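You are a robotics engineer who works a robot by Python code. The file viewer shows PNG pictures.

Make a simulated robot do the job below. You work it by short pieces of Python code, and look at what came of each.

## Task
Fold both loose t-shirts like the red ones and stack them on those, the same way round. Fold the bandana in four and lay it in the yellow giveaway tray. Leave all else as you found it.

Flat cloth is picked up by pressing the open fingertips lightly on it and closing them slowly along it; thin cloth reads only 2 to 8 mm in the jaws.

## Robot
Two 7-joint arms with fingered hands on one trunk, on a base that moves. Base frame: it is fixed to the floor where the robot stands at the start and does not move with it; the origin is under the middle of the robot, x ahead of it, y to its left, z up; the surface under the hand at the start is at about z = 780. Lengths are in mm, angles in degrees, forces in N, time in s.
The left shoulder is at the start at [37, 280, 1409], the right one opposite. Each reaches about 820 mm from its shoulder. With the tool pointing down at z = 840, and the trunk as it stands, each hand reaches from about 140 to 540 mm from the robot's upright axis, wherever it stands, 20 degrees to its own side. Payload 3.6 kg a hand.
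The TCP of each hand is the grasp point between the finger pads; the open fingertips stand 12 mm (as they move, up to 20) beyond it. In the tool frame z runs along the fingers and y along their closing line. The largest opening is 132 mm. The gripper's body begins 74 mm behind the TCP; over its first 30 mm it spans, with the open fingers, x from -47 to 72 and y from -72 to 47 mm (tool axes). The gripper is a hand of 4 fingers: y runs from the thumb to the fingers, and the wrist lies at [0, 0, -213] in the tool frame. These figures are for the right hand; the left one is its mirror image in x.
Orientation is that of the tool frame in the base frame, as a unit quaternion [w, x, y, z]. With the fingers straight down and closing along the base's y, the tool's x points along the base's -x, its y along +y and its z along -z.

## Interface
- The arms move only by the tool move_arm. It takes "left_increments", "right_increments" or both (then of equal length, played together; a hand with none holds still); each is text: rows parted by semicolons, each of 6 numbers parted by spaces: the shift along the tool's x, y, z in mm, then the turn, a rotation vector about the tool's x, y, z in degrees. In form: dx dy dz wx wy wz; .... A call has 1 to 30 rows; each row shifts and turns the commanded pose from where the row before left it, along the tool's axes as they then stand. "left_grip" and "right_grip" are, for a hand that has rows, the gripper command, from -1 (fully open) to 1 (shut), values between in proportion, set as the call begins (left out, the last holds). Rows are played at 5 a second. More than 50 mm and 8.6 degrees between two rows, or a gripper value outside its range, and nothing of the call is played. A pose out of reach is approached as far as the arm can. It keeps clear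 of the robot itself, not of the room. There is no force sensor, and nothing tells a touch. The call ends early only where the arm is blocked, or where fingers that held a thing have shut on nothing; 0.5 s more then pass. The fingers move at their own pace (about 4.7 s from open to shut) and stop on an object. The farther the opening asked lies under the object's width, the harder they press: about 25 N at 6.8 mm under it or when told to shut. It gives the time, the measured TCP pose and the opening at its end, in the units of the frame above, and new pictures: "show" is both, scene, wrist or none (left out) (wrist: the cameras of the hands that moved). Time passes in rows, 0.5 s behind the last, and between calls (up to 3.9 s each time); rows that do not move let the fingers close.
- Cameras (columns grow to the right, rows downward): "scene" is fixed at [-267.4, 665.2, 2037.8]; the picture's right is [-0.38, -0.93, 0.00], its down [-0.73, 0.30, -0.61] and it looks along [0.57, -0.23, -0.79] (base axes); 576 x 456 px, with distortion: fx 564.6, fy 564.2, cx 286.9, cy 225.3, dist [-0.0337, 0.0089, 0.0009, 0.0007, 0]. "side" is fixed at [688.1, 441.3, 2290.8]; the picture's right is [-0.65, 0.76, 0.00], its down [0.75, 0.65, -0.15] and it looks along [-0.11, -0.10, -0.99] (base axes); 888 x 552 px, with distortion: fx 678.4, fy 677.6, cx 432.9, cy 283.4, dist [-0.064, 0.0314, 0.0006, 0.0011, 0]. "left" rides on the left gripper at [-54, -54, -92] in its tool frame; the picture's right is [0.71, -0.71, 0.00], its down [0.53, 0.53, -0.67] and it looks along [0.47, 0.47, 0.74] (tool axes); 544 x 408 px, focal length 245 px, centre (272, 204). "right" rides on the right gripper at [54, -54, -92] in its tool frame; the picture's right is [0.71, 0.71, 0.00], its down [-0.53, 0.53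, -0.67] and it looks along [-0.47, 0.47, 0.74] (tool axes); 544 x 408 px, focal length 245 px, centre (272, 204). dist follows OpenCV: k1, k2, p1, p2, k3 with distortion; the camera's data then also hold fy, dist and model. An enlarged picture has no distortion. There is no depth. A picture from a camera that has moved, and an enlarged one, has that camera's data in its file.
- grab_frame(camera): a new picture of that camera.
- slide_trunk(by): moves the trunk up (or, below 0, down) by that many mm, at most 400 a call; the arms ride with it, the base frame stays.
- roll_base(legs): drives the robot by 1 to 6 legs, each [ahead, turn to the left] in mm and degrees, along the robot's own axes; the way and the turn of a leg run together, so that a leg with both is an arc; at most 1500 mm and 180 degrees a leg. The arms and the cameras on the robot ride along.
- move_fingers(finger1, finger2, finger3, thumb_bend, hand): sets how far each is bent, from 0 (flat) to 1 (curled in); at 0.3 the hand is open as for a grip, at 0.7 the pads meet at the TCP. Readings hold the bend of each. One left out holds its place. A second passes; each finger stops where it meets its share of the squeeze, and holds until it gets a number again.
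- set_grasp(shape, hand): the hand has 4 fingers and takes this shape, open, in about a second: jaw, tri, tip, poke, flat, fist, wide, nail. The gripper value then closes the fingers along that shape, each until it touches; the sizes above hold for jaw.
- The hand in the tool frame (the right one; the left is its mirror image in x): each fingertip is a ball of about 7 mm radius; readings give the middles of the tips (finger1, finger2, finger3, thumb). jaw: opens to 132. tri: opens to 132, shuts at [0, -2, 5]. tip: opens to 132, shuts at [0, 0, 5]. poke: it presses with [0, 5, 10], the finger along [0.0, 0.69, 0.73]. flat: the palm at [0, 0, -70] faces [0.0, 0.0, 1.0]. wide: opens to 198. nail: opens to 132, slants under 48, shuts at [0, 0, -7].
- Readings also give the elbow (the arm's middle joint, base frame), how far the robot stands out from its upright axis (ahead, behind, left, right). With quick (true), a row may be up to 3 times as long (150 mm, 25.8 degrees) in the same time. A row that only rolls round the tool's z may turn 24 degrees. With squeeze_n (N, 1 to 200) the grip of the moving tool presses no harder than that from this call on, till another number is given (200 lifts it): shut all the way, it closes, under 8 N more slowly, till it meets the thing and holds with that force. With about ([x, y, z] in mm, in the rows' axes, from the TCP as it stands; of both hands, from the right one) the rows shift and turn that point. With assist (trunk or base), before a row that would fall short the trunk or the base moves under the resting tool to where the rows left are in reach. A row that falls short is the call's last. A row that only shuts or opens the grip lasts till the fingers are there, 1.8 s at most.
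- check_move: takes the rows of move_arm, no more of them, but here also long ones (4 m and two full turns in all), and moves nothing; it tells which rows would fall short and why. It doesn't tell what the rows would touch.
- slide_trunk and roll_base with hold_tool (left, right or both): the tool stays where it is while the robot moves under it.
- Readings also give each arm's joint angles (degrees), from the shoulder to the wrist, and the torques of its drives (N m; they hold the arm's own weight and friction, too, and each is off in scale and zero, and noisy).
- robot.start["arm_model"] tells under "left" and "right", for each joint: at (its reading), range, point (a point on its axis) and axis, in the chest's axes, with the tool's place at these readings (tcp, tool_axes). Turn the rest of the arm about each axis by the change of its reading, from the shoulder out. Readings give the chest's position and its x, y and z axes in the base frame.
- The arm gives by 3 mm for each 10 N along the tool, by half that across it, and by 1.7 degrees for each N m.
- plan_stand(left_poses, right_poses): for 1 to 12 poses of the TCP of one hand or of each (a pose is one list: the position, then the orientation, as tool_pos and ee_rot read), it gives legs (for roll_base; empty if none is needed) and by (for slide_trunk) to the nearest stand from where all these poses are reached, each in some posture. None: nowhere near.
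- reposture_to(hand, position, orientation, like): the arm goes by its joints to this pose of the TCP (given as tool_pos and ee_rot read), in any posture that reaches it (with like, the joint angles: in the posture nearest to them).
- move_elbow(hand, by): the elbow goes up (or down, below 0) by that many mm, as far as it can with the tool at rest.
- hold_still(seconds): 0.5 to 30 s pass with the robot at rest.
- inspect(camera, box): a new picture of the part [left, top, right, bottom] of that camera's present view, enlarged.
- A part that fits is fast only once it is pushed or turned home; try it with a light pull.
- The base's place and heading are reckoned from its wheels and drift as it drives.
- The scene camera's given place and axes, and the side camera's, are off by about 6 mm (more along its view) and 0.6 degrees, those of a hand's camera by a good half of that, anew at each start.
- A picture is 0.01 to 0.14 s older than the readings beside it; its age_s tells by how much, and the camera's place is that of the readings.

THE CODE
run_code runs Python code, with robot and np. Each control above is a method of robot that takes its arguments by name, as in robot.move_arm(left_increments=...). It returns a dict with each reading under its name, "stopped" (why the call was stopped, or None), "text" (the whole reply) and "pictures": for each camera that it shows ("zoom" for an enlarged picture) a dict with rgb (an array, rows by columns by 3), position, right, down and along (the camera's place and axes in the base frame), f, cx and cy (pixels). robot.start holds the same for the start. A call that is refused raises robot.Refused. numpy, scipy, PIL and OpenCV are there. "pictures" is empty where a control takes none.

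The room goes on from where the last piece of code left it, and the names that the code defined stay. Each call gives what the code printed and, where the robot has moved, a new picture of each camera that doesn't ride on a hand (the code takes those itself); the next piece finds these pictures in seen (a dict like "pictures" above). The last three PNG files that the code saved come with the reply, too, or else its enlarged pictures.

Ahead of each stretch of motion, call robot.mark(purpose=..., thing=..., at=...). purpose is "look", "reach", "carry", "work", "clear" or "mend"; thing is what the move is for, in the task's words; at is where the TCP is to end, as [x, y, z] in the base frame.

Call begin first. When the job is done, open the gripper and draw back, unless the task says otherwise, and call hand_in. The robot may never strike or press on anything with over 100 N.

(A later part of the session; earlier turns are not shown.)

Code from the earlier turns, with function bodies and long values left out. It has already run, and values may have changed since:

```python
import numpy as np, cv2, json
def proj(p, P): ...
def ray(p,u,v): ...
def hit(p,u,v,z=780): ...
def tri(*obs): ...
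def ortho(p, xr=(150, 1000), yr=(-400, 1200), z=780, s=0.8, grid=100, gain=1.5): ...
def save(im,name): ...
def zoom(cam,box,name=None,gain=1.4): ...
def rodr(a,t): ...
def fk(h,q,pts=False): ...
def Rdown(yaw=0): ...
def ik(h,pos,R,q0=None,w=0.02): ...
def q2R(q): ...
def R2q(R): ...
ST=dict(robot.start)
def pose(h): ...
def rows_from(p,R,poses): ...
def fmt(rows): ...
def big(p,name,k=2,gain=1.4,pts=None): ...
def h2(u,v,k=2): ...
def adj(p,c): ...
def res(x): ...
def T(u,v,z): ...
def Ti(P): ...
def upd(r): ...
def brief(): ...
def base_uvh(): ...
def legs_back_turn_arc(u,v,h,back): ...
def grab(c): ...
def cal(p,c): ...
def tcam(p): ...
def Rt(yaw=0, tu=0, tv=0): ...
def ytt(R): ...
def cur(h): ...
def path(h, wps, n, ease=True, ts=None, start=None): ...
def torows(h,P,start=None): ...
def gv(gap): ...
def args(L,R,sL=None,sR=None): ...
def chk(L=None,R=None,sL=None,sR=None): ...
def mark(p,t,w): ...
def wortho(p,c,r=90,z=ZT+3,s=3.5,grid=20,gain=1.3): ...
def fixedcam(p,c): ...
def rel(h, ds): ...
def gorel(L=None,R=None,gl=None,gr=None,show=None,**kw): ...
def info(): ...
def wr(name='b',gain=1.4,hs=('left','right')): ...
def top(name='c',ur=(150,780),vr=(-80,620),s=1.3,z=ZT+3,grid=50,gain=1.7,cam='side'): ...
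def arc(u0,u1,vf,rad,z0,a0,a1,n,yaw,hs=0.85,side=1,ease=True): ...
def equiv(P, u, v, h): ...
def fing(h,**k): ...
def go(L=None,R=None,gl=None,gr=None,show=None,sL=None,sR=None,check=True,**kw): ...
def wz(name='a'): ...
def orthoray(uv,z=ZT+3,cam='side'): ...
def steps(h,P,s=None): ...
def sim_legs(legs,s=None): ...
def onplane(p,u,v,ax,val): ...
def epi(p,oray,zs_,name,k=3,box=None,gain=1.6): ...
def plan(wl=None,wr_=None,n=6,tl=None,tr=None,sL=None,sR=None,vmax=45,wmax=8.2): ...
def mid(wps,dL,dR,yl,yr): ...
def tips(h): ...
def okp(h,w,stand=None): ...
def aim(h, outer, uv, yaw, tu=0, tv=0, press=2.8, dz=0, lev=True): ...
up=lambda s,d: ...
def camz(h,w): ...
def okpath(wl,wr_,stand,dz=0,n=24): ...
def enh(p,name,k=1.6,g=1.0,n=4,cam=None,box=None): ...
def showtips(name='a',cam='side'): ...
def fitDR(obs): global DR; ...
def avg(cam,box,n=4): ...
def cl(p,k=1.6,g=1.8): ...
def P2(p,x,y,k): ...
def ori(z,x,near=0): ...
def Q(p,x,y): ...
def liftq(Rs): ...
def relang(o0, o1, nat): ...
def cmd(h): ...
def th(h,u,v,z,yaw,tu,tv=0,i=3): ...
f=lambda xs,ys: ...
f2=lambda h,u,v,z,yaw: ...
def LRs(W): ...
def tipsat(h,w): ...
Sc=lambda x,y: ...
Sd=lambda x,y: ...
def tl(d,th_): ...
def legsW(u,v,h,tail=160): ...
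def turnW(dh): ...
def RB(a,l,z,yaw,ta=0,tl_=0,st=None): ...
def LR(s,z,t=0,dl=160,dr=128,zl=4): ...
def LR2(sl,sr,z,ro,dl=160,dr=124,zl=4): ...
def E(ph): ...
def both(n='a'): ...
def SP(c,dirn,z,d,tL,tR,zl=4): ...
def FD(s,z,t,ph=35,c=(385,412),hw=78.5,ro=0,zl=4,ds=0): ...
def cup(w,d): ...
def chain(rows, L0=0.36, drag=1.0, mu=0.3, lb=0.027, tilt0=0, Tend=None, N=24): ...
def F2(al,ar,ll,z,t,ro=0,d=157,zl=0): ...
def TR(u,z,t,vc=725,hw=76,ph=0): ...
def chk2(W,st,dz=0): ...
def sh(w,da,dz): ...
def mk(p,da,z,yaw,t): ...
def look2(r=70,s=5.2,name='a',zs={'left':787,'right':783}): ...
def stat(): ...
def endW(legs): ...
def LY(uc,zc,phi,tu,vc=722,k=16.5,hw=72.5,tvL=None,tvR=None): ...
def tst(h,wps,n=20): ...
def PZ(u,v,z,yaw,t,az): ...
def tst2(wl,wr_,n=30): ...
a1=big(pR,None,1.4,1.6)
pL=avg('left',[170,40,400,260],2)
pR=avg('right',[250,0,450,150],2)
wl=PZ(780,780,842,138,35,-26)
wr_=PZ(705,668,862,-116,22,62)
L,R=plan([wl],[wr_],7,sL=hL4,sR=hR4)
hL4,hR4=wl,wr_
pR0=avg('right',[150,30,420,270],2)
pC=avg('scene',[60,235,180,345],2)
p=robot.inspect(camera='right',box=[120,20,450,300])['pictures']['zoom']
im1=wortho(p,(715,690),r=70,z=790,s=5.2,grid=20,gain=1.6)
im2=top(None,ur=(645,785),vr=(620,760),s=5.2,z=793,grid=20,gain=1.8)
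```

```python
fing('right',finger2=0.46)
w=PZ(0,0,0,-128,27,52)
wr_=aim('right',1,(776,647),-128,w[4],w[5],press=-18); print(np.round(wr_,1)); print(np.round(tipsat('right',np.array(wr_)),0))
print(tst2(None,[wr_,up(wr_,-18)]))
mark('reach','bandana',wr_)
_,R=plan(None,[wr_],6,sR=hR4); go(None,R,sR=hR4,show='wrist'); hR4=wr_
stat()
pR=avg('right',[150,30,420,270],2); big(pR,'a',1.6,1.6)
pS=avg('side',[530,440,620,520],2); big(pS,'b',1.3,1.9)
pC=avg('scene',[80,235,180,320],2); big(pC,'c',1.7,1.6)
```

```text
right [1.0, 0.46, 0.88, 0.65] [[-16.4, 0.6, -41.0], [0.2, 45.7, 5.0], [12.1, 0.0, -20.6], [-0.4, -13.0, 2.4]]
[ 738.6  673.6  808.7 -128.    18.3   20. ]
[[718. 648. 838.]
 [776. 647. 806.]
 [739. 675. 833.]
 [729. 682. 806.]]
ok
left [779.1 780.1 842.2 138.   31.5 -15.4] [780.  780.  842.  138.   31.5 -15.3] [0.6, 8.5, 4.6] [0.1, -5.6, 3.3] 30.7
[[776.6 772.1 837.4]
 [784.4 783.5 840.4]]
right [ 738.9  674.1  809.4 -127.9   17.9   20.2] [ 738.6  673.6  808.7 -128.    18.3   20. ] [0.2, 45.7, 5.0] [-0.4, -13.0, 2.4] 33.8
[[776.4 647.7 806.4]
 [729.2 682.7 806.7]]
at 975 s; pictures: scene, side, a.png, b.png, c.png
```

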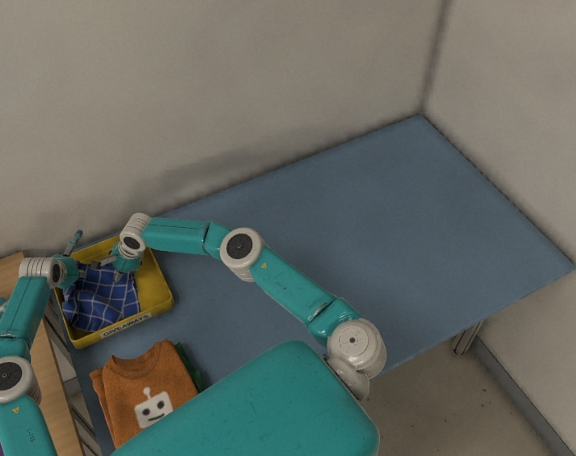

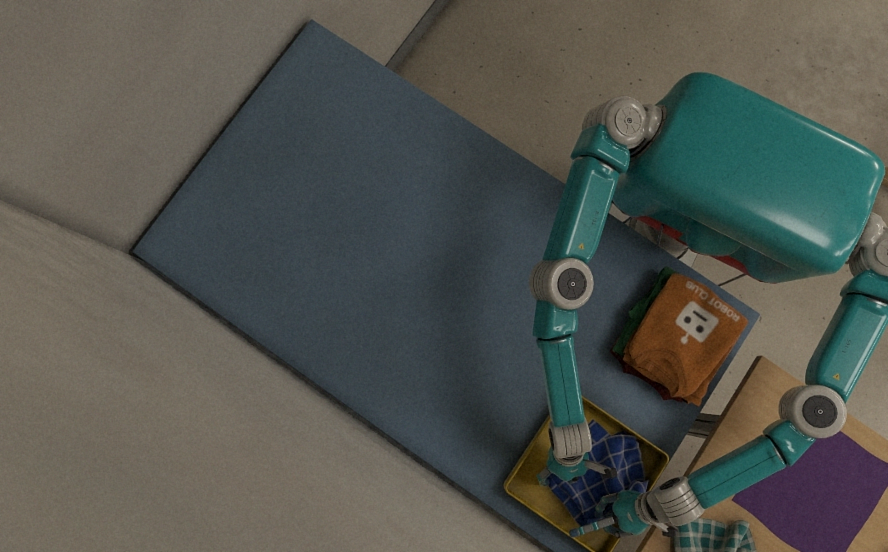

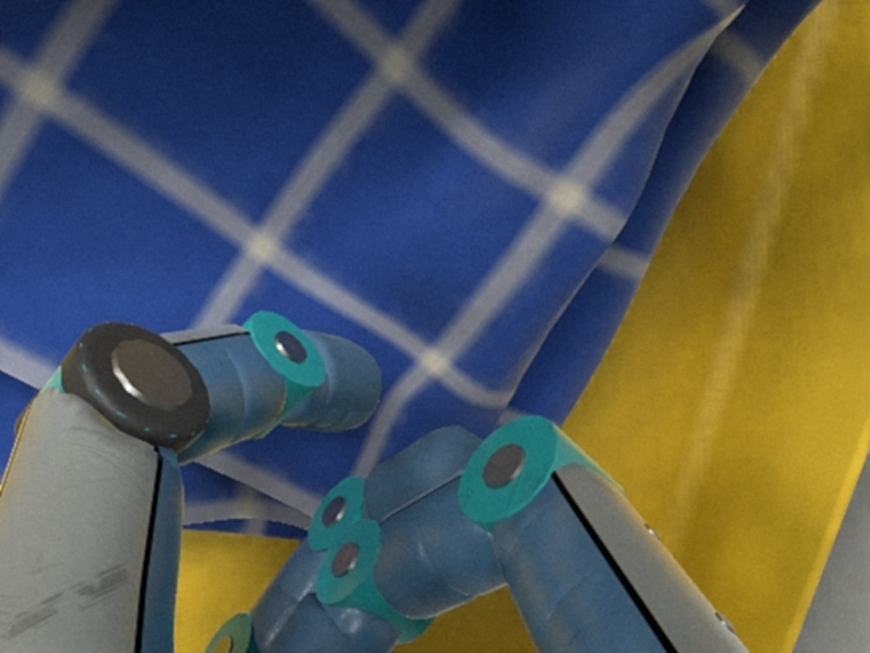

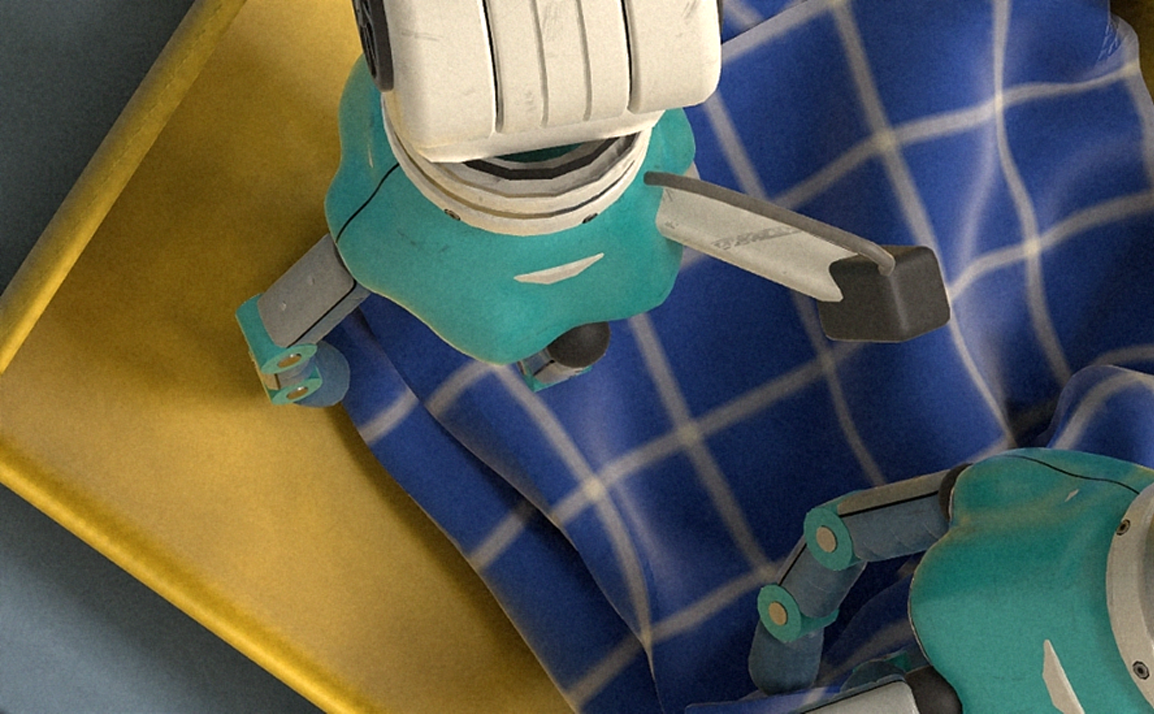

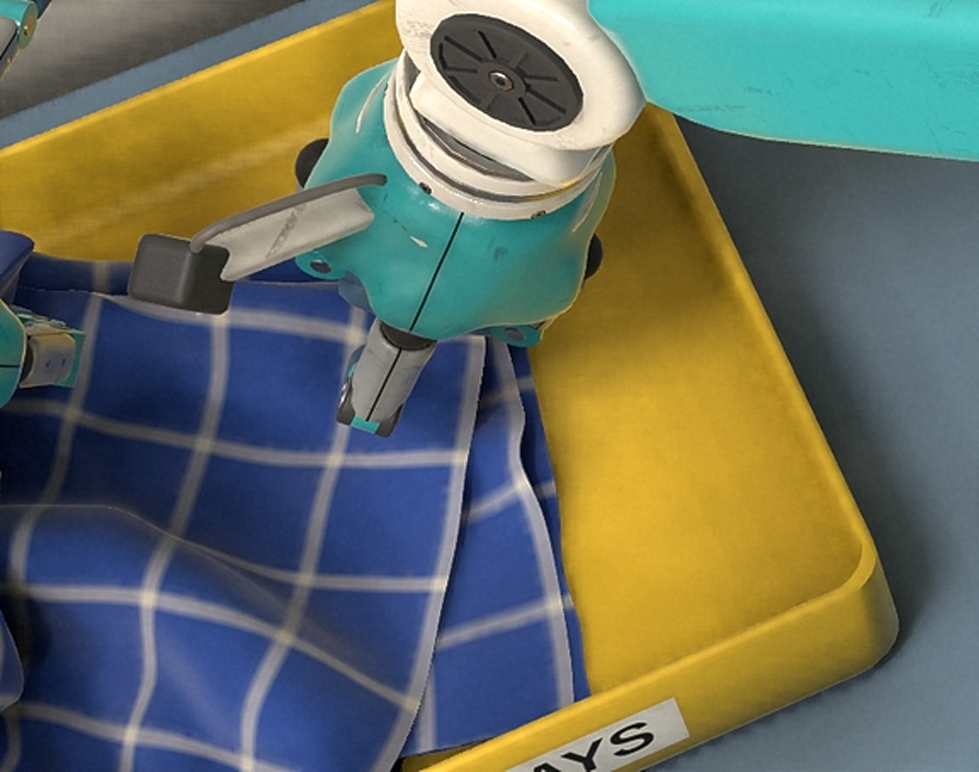

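```python
wr_=up(hR4,-16.5); wr_[0]+=3; wr_[1]-=2
mark('reach','bandana',wr_)
_,R=plan(None,[up(wr_,6),wr_],4,tr=[.5,1],sR=hR4); go(None,R,sR=hR4,show='wrist'); hR4=wr_
stat()
pR=avg('right',[150,30,420,270],2); big(pR,'a',1.6,1.6)
pS=avg('side',[530,440,620,520],2); big(pS,'b',1.3,1.9)
```

```text
left [778.9 780.1 842.2 138.   31.5 -15.4] [780.  780.  842.  138.   31.5 -15.3] [0.6, 8.5, 4.6] [0.1, -5.6, 3.3] 30.7
[[776.4 772.1 837.4]
 [784.2 783.5 840.4]]
right [ 741.5  672.8  794.1 -127.8   18.    20.2] [ 741.6  671.6  792.2 -128.    18.3   20. ] [0.2, 45.7, 5.0] [0.0, -12.2, 2.0] 33.3
[[779.  646.4 791.1]
 [732.5 681.  792. ]]
at 976 s; pictures: scene, side, a.png, b.png
```

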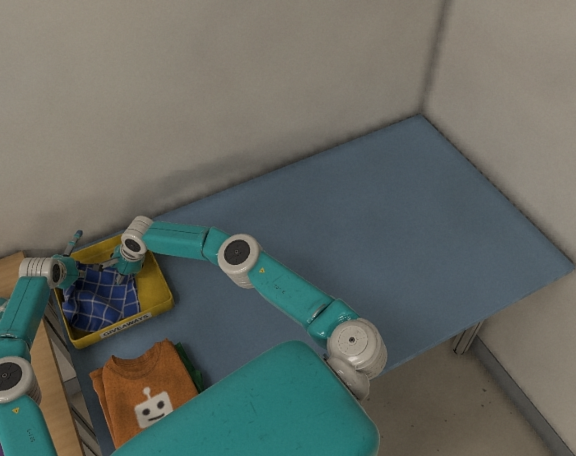

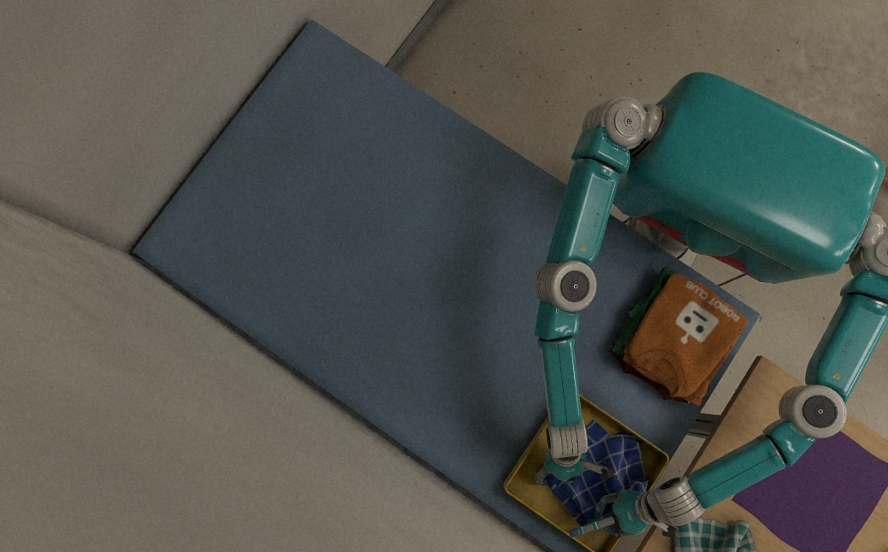

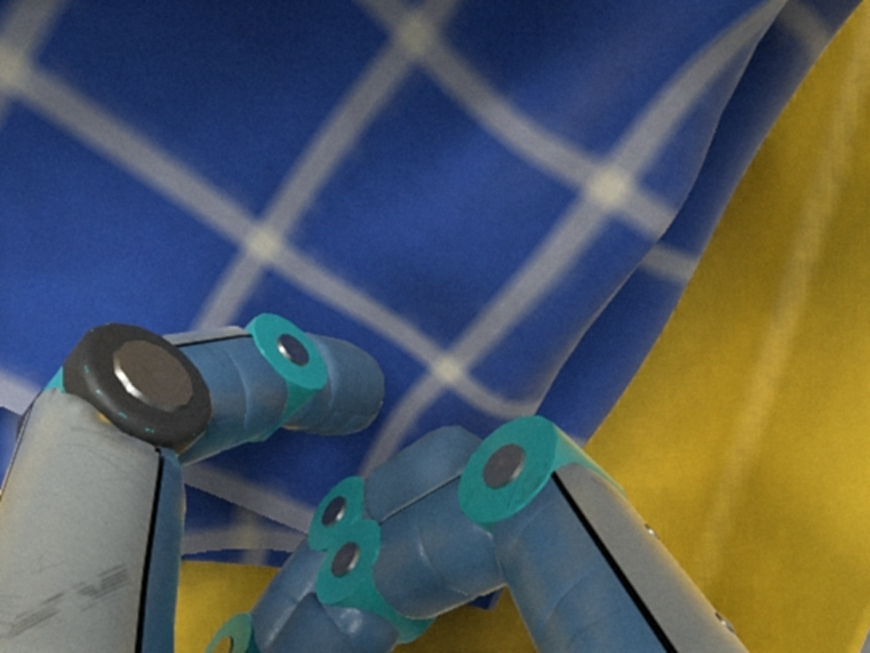

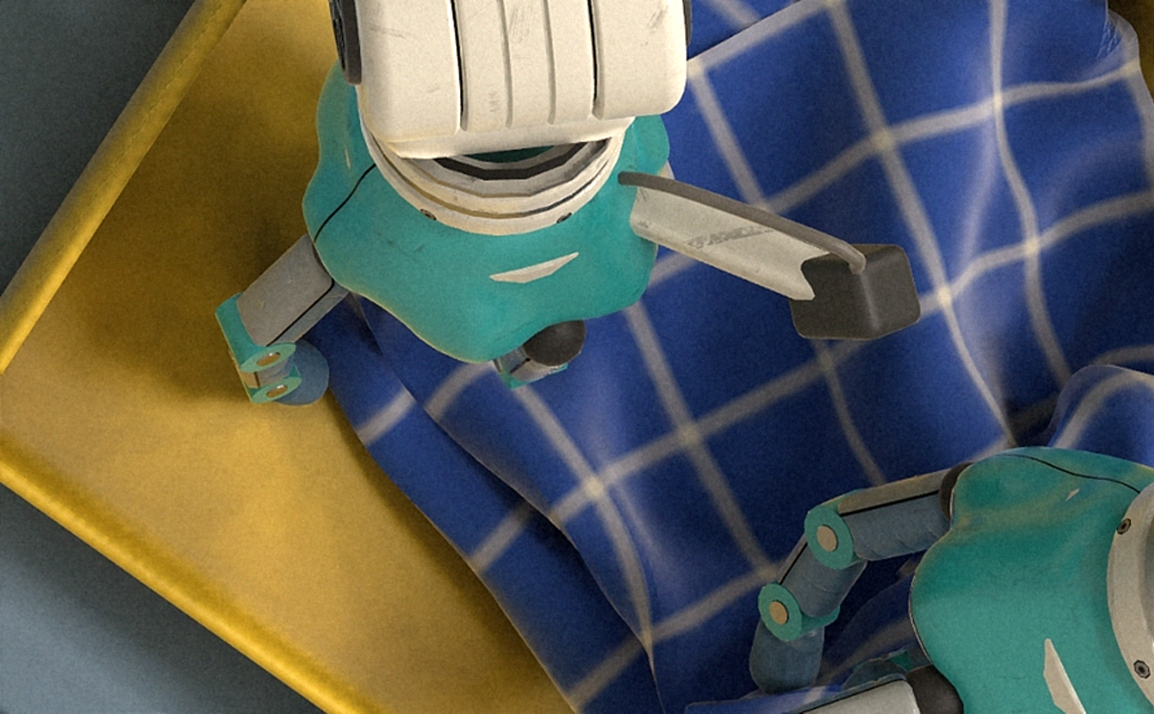

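```python
mark('work','bandana',hR4)
wr_=up(hR4,-0.6); _,R=plan(None,[wr_],1,sR=hR4); go(None,R,sR=hR4); hR4=wr_
fing('right',finger2=0.56); stat()
a1=big(avg('right',[150,30,420,270],1),None,1.4,1.6)
fing('right',finger2=0.65); stat()
save(np.hstack([a1,big(avg('right',[150,30,420,270],1),None,1.4,1.6)]),'a')
pS=avg('side',[530,440,620,520],2); big(pS,'b',1.3,1.9)
pC=avg('scene',[80,235,180,320],2); big(pC,'c',1.7,1.6)
```

```text
right [1.0, 0.51, 0.88, 0.65] [[-16.4, 0.6, -41.0], [-0.4, 37.0, 6.0], [12.1, 0.0, -20.6], [0.1, -12.9, 2.9]]
left [778.8 779.9 842.2 138.   31.5 -15.4] [780.  780.  842.  138.   31.5 -15.3] [0.6, 8.5, 4.6] [0.1, -5.6, 3.3] 30.7
[[776.2 771.9 837.4]
 [784.1 783.3 840.4]]
right [ 743.5  671.1  794.8 -127.9   18.3   20. ] [ 741.6  671.6  791.6 -128.    18.3   20. ] [-0.4, 37.0, 6.0] [0.1, -12.9, 2.9] 33.4
[[774.1 649.8 790.6]
 [734.3 680.2 791.8]]
right [1.0, 0.53, 0.88, 0.65] [[-16.4, 0.6, -41.0], [0.1, 33.1, 7.0], [12.1, 0.0, -20.6], [0.1, -12.9, 2.9]]
left [778.7 780.  842.4 138.   31.5 -15.4] [780.  780.  842.  138.   31.5 -15.3] [0.6, 8.5, 4.6] [0.1, -5.6, 3.3] 30.7
[[776.2 772.  837.6]
 [784.  783.4 840.6]]
right [ 744.2  670.7  795.9 -128.    18.8   19.9] [ 741.6  671.6  791.6 -128.    18.3   20. ] [0.1, 33.1, 7.0] [0.1, -12.9, 2.9] 33.4
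[[772.3 652.5 791.1]
 [735.1 679.8 792.8]]
at 979 s; pictures: scene, side, a.png, b.png, c.png
```

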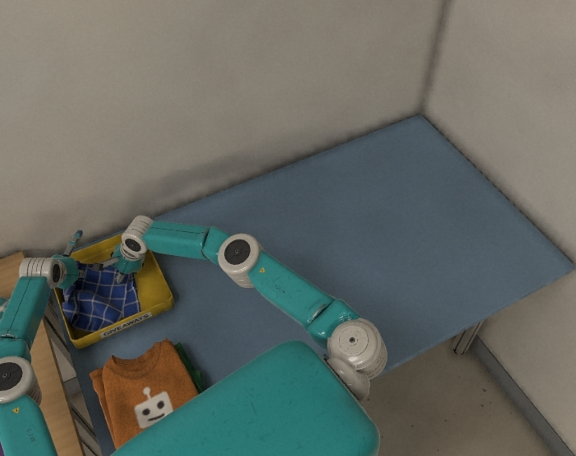

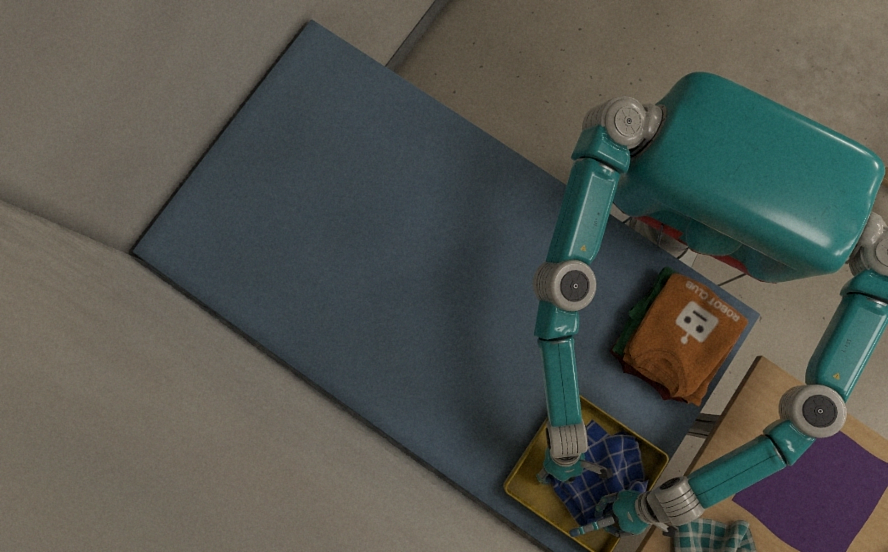

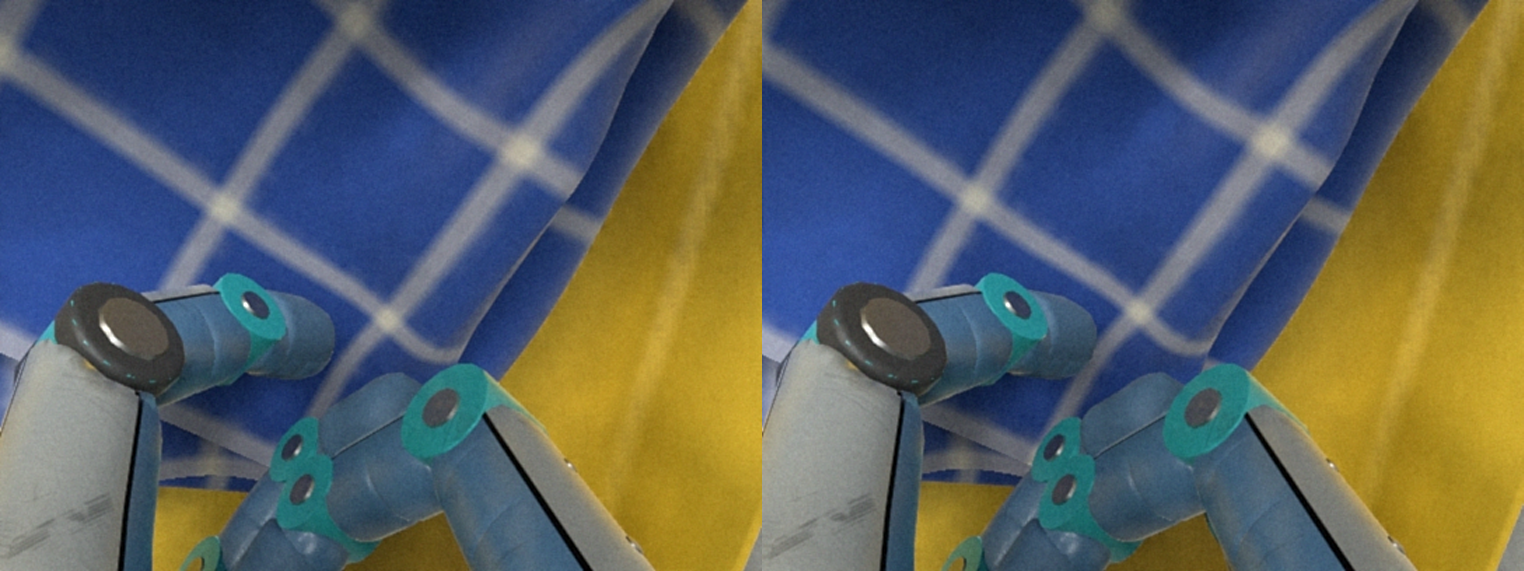

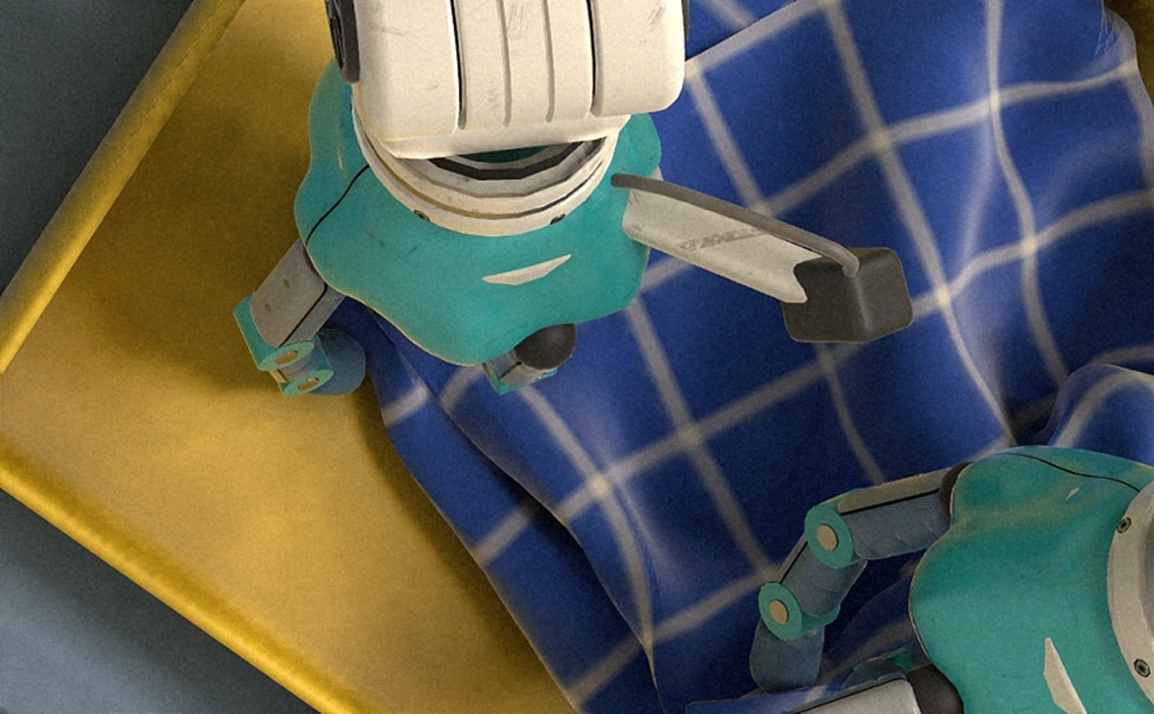

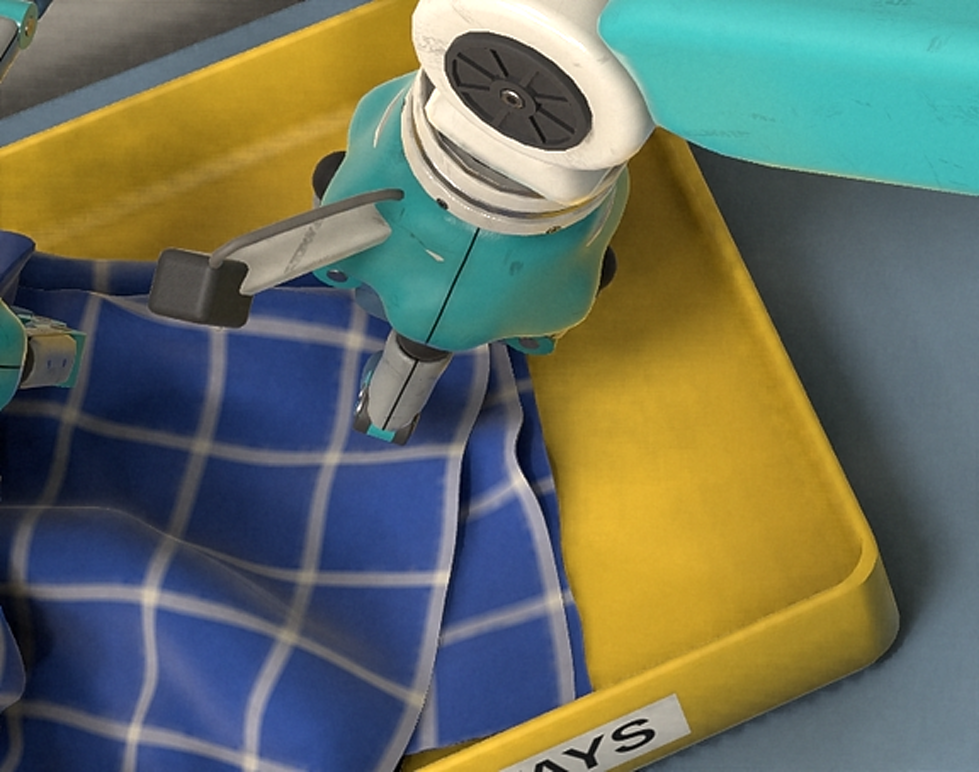

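```python
wr_=up(hR4,1.6); wr_[4]+=1.8; wr_[5]-=1.4
_,R=plan(None,[wr_],1,sR=hR4); go(None,R,sR=hR4); hR4=wr_
stat()
fing('right',finger2=0.63); stat()
big(avg('right',[150,30,420,270],1),'a',1.6,1.6)
pS=avg('side',[530,440,620,520],2); big(pS,'b',1.3,1.9)
pC=avg('scene',[100,250,160,300],2); big(pC,'c',1.7,1.6)
```

```text
left [778.9 779.8 842.1 138.   31.4 -15.3] [780.  780.  842.  138.   31.5 -15.3] [0.6, 8.5, 4.6] [0.1, -5.6, 3.3] 30.7
[[776.3 771.8 837.3]
 [784.2 783.2 840.3]]
right [ 742.1  671.4  795.1 -128.2   20.    18.5] [ 741.6  671.6  793.2 -128.    20.1   18.6] [0.4, 31.2, 7.1] [0.1, -12.9, 2.9] 33.4
[[768.8 654.3 791.2]
 [733.1 680.5 791.6]]
right [1.0, 0.64, 0.88, 0.65] [[-16.4, 0.6, -41.0], [0.5, 16.6, 4.8], [12.1, 0.0, -20.6], [-0.4, -11.1, 1.8]]
left [779.  780.1 842.3 138.   31.5 -15.4] [780.  780.  842.  138.   31.5 -15.3] [0.6, 8.5, 4.6] [0.1, -5.6, 3.3] 30.7
[[776.5 772.1 837.5]
 [784.3 783.5 840.5]]
right [ 741.6  671.7  794.9 -128.2   19.8   18.7] [ 741.6  671.6  793.2 -128.    20.1   18.6] [0.5, 16.6, 4.8] [-0.4, -11.1, 1.8] 33.4
[[756.3 663.1 792. ]
 [733.4 678.9 792.4]]
at 981 s; pictures: scene, side, a.png, b.png, c.png
```

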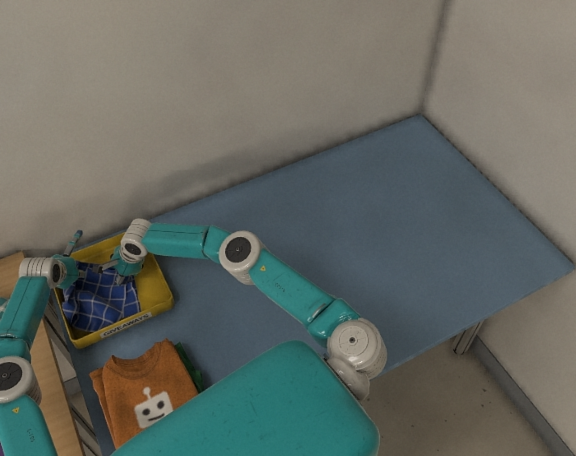

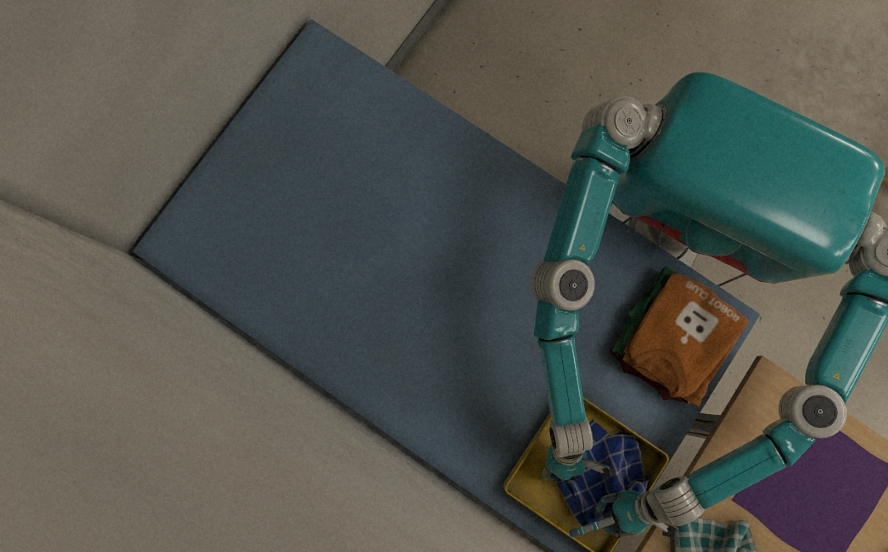

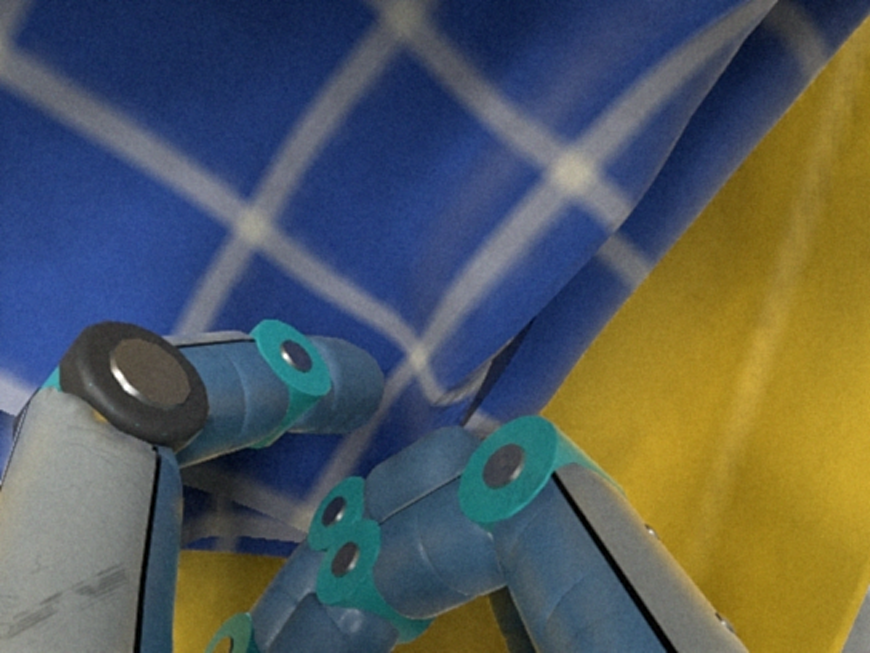

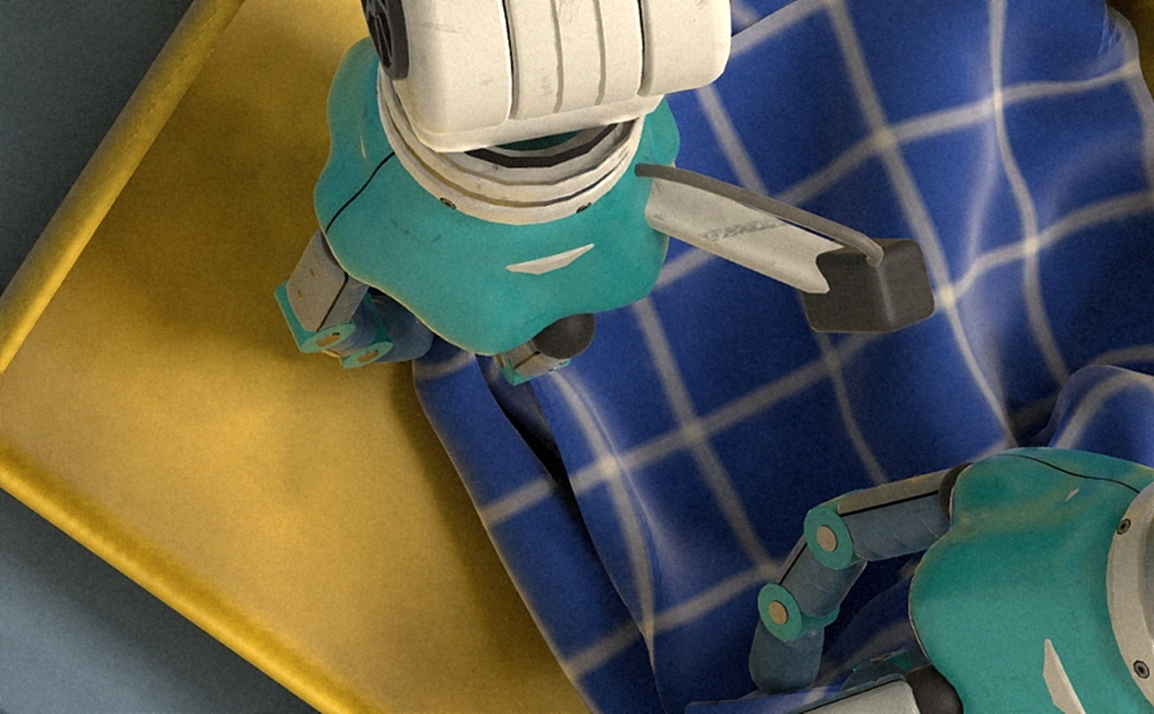

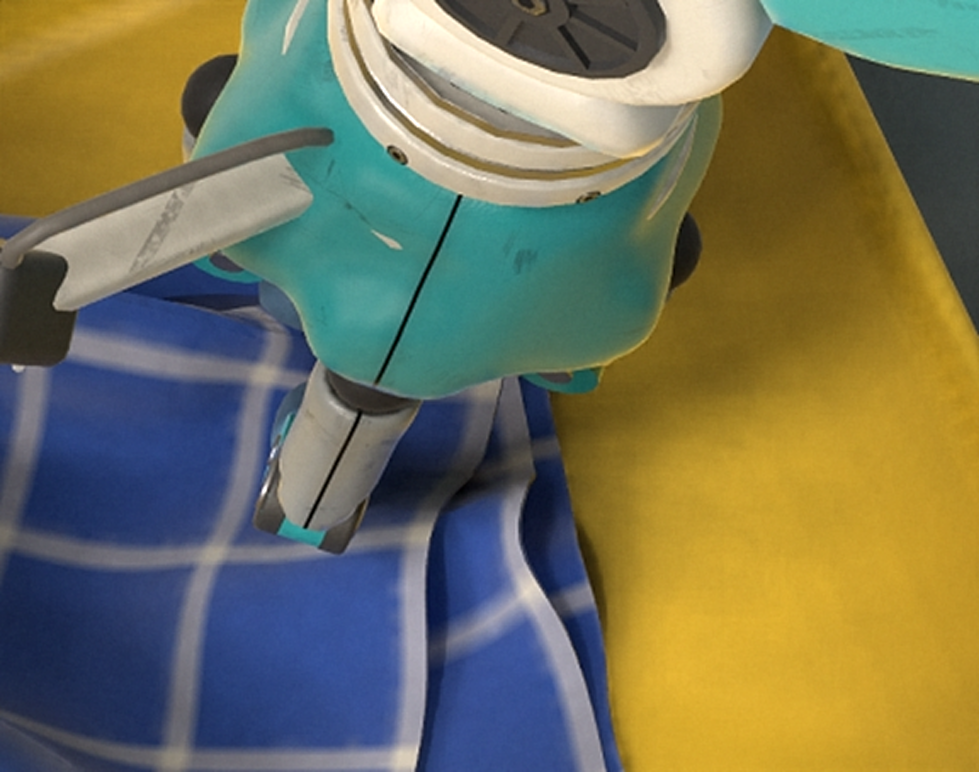

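```python
fing('right',finger2=0.70)
a1=big(avg('right',[150,30,420,270],1),None,1.4,1.6)
fing('right',finger2=0.75,thumb_bend=0.73); stat()
save(np.hstack([a1,big(avg('right',[150,30,420,270],1),None,1.4,1.6)]),'a')
wr_=up(hR4,48); wr_[0]-=2; wr_[1]-=2
mark('carry','bandana',wr_)
_,R=plan(None,[wr_],5,sR=hR4); go(None,R,sR=hR4,show='wrist'); hR4=wr_; stat()
pS=avg('side',[530,430,640,530],2); big(pS,'b',1.4,1.9)
pC=avg('scene',[80,235,180,320],2); save(np.hstack([big(pC,None,1.25,1.6)[:565],big(avg('right',[150,30,420,270],1),None,1.4,1.6)[:565]]),'c')
```

```text
right [1.0, 0.71, 0.88, 0.65] [[-16.4, 0.6, -41.0], [0.5, 3.5, 5.1], [12.1, 0.0, -20.6], [-0.4, -14.1, 2.8]]
right [1.0, 0.7, 0.88, 0.71] [[-16.4, 0.6, -41.0], [0.2, 8.4, 3.5], [12.1, 0.0, -20.6], [-0.2, -5.7, 3.5]]
left [778.9 780.  842.2 138.   31.5 -15.4] [780.  780.  842.  138.   31.5 -15.3] [0.6, 8.5, 4.6] [0.1, -5.6, 3.3] 30.7
[[776.4 772.  837.4]
 [784.2 783.4 840.4]]
right [ 741.8  672.6  795.4 -128.    20.1   18.6] [ 741.6  671.6  793.2 -128.    20.1   18.6] [0.2, 8.4, 3.5] [-0.2, -5.7, 3.5] 33.4
[[749.6 668.5 793. ]
 [738.5 677.1 791.8]]
left [779.1 780.1 842.2 138.   31.5 -15.4] [780.  780.  842.  138.   31.5 -15.3] [0.6, 8.5, 4.6] [0.1, -5.6, 3.3] 30.6
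[[776.6 772.1 837.4]
 [784.4 783.5 840.4]]
right [ 739.8  669.8  842.1 -128.1   20.3   18.5] [ 739.6  669.6  841.2 -128.    20.1   18.6] [0.2, 8.6, 4.2] [-0.6, -5.8, 3.1] 32.6
[[748.  665.9 839.1]
 [736.1 674.  838.6]]
at 985 s; pictures: scene, side, a.png, b.png, c.png
```

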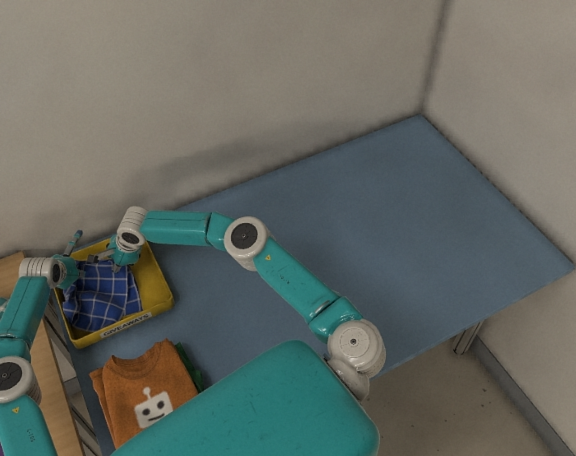

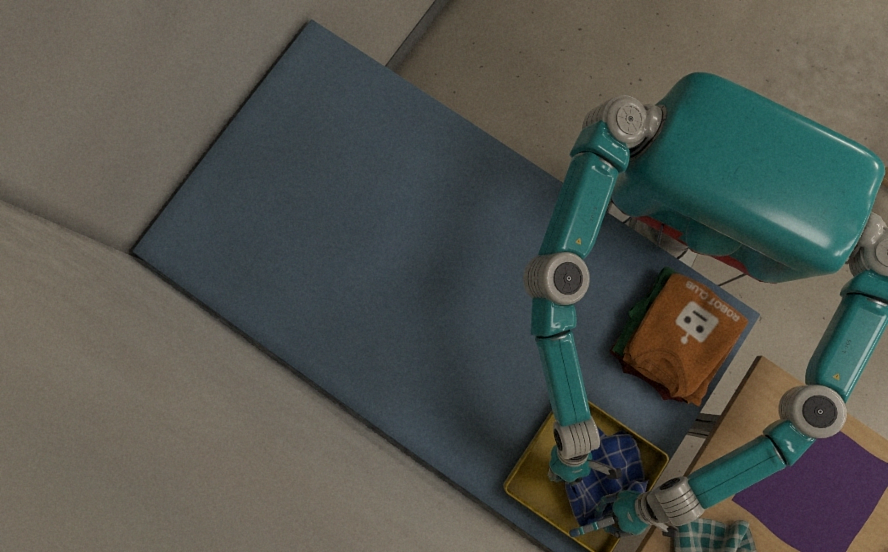

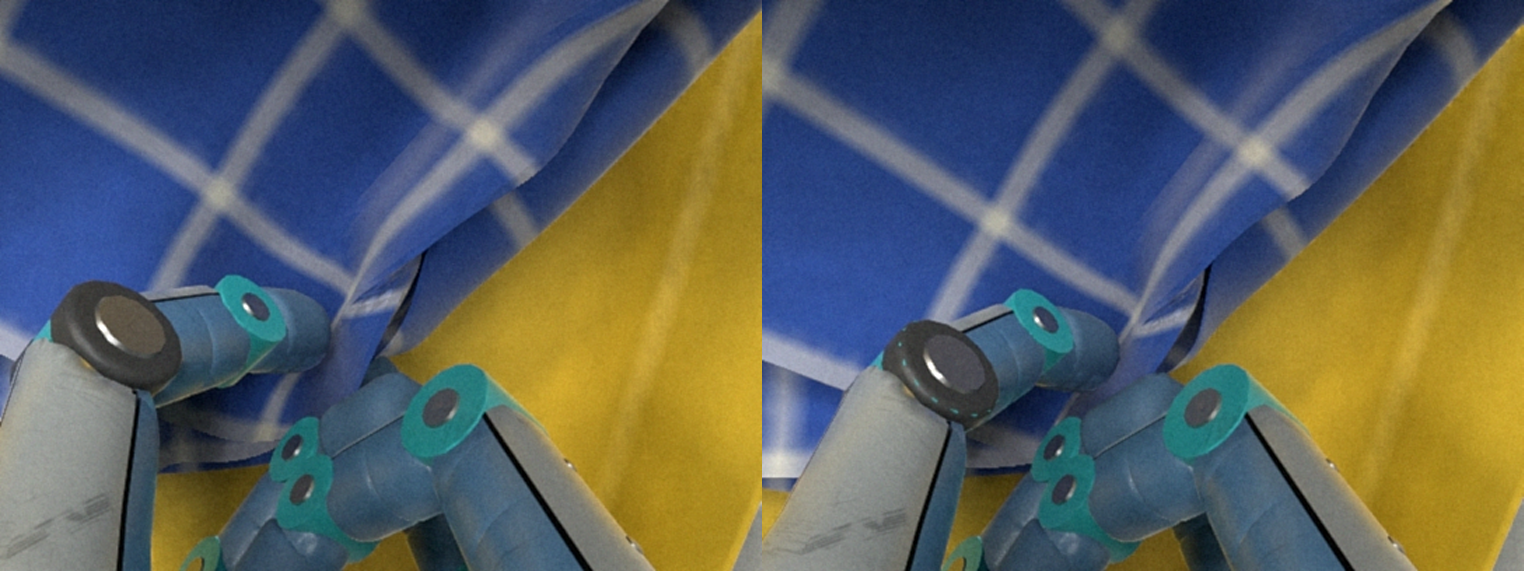

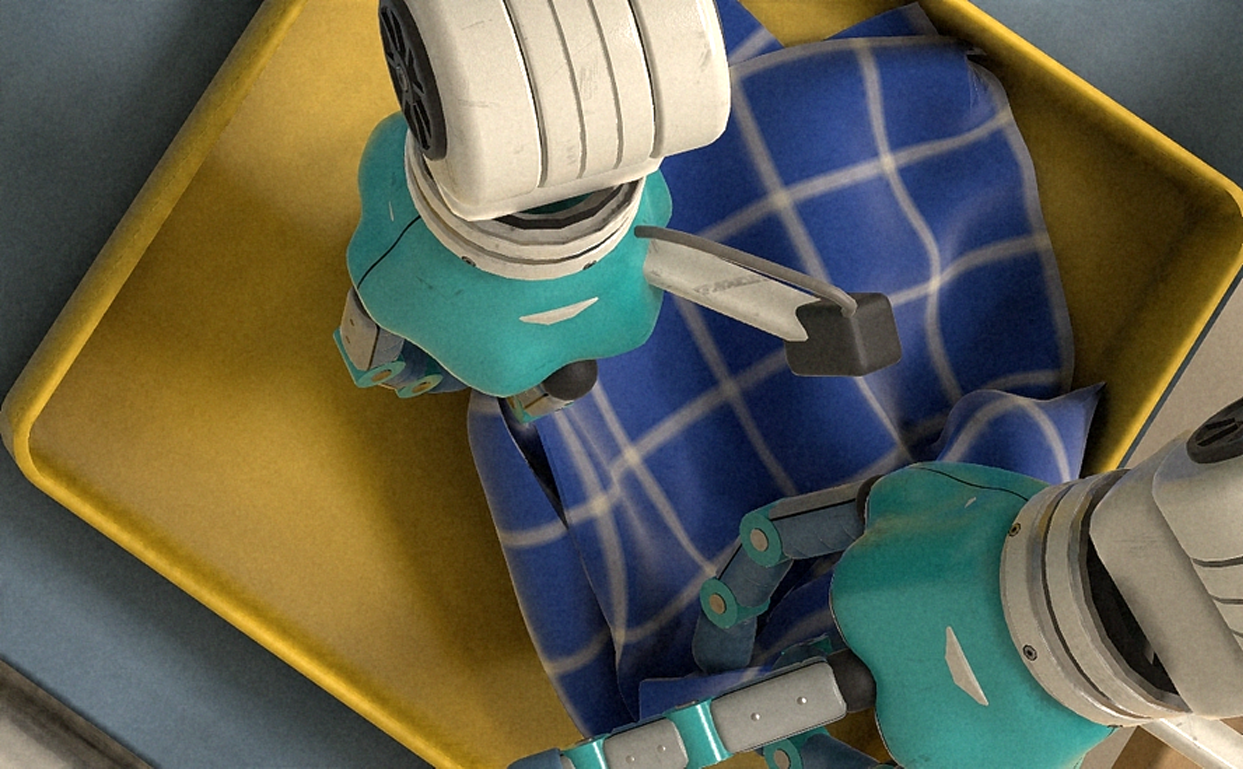

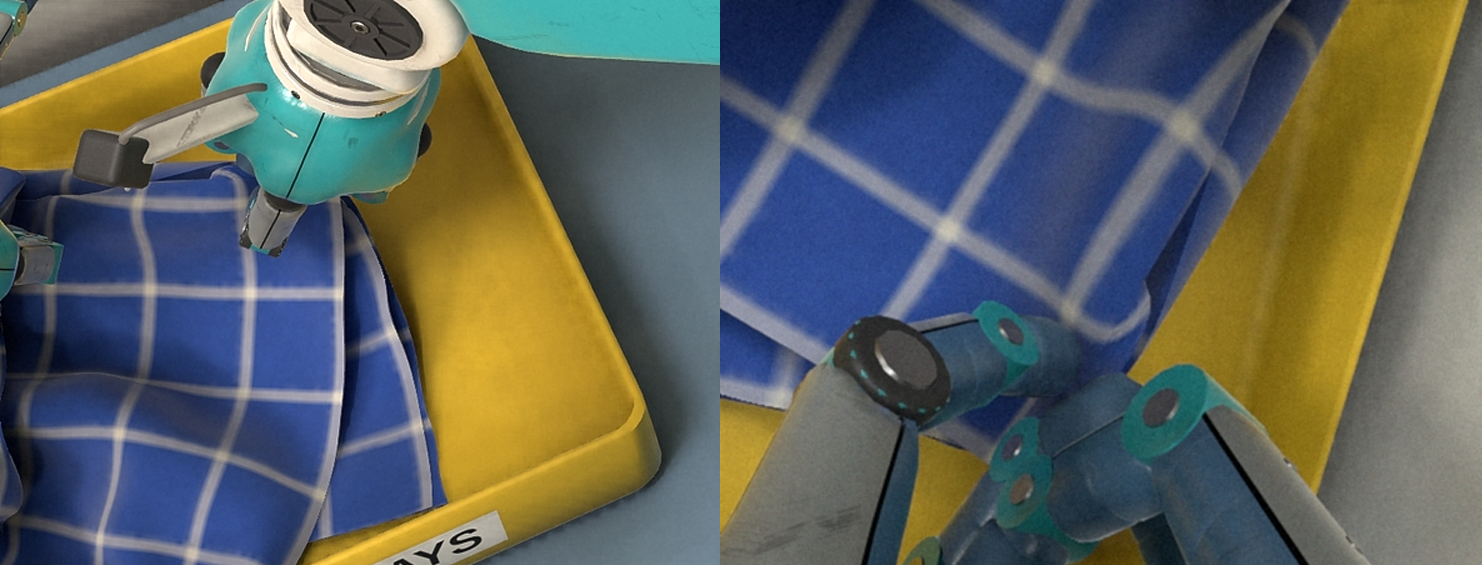

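```python
def HP(uc,zc,vc=716,hw=59.5,dz=0,du=0,yl=100,yr=-100,tl=(18,-22),tr=(14,18)):
    return [uc+du,vc+hw,zc+dz,yl,*tl],[uc-du,vc-hw,zc-dz,yr,*tr]
a=HP(725,915,vc=724,hw=57.5,du=14,yl=128,yr=-120,tl=(28,-18),tr=(19,19)); b=HP(640,1020,vc=720,hw=59,du=4,yl=108,yr=-106,tl=(20,-22),tr=(15,18)); c=HP(560,1060)
L,R=plan([a[0],b[0],c[0]],[a[1],b[1],c[1]],16,tl=[.3,.7,1],tr=[.3,.7,1],sL=hL4,sR=hR4)
print(len(L),np.round(np.linalg.norm(L[:,:3]-R[:,:3],axis=1),0))
mark('carry','bandana',c[0])
go(L,R,sL=hL4,sR=hR4,show='wrist'); hL4,hR4=c; stat(); wr('b')
```

```text
16 [118. 118. 118. 118. 118. 118. 118. 118. 118. 118. 118. 119. 119. 119. 119. 119.]
left [ 559.5  775.3 1059.5  100.    17.9  -21.7] [ 560.   775.5 1060.   100.    18.   -22. ] [0.6, 8.5, 4.6] [-0.2, -5.5, 3.3] 30.2
[[ 552.9  771.2 1053.7]
 [ 565.7  775.4 1057.8]]
right [ 559.9  656.9 1061.3 -100.    13.8   18.2] [ 560.   656.5 1060.  -100.    14.    18. ] [0.2, 8.6, 4.2] [1.1, -5.1, 1.8] 31.7
[[ 569.2  656.6 1059. ]
 [ 555.5  659.5 1059.1]]
at 989 s; pictures: scene, side, b.png
```

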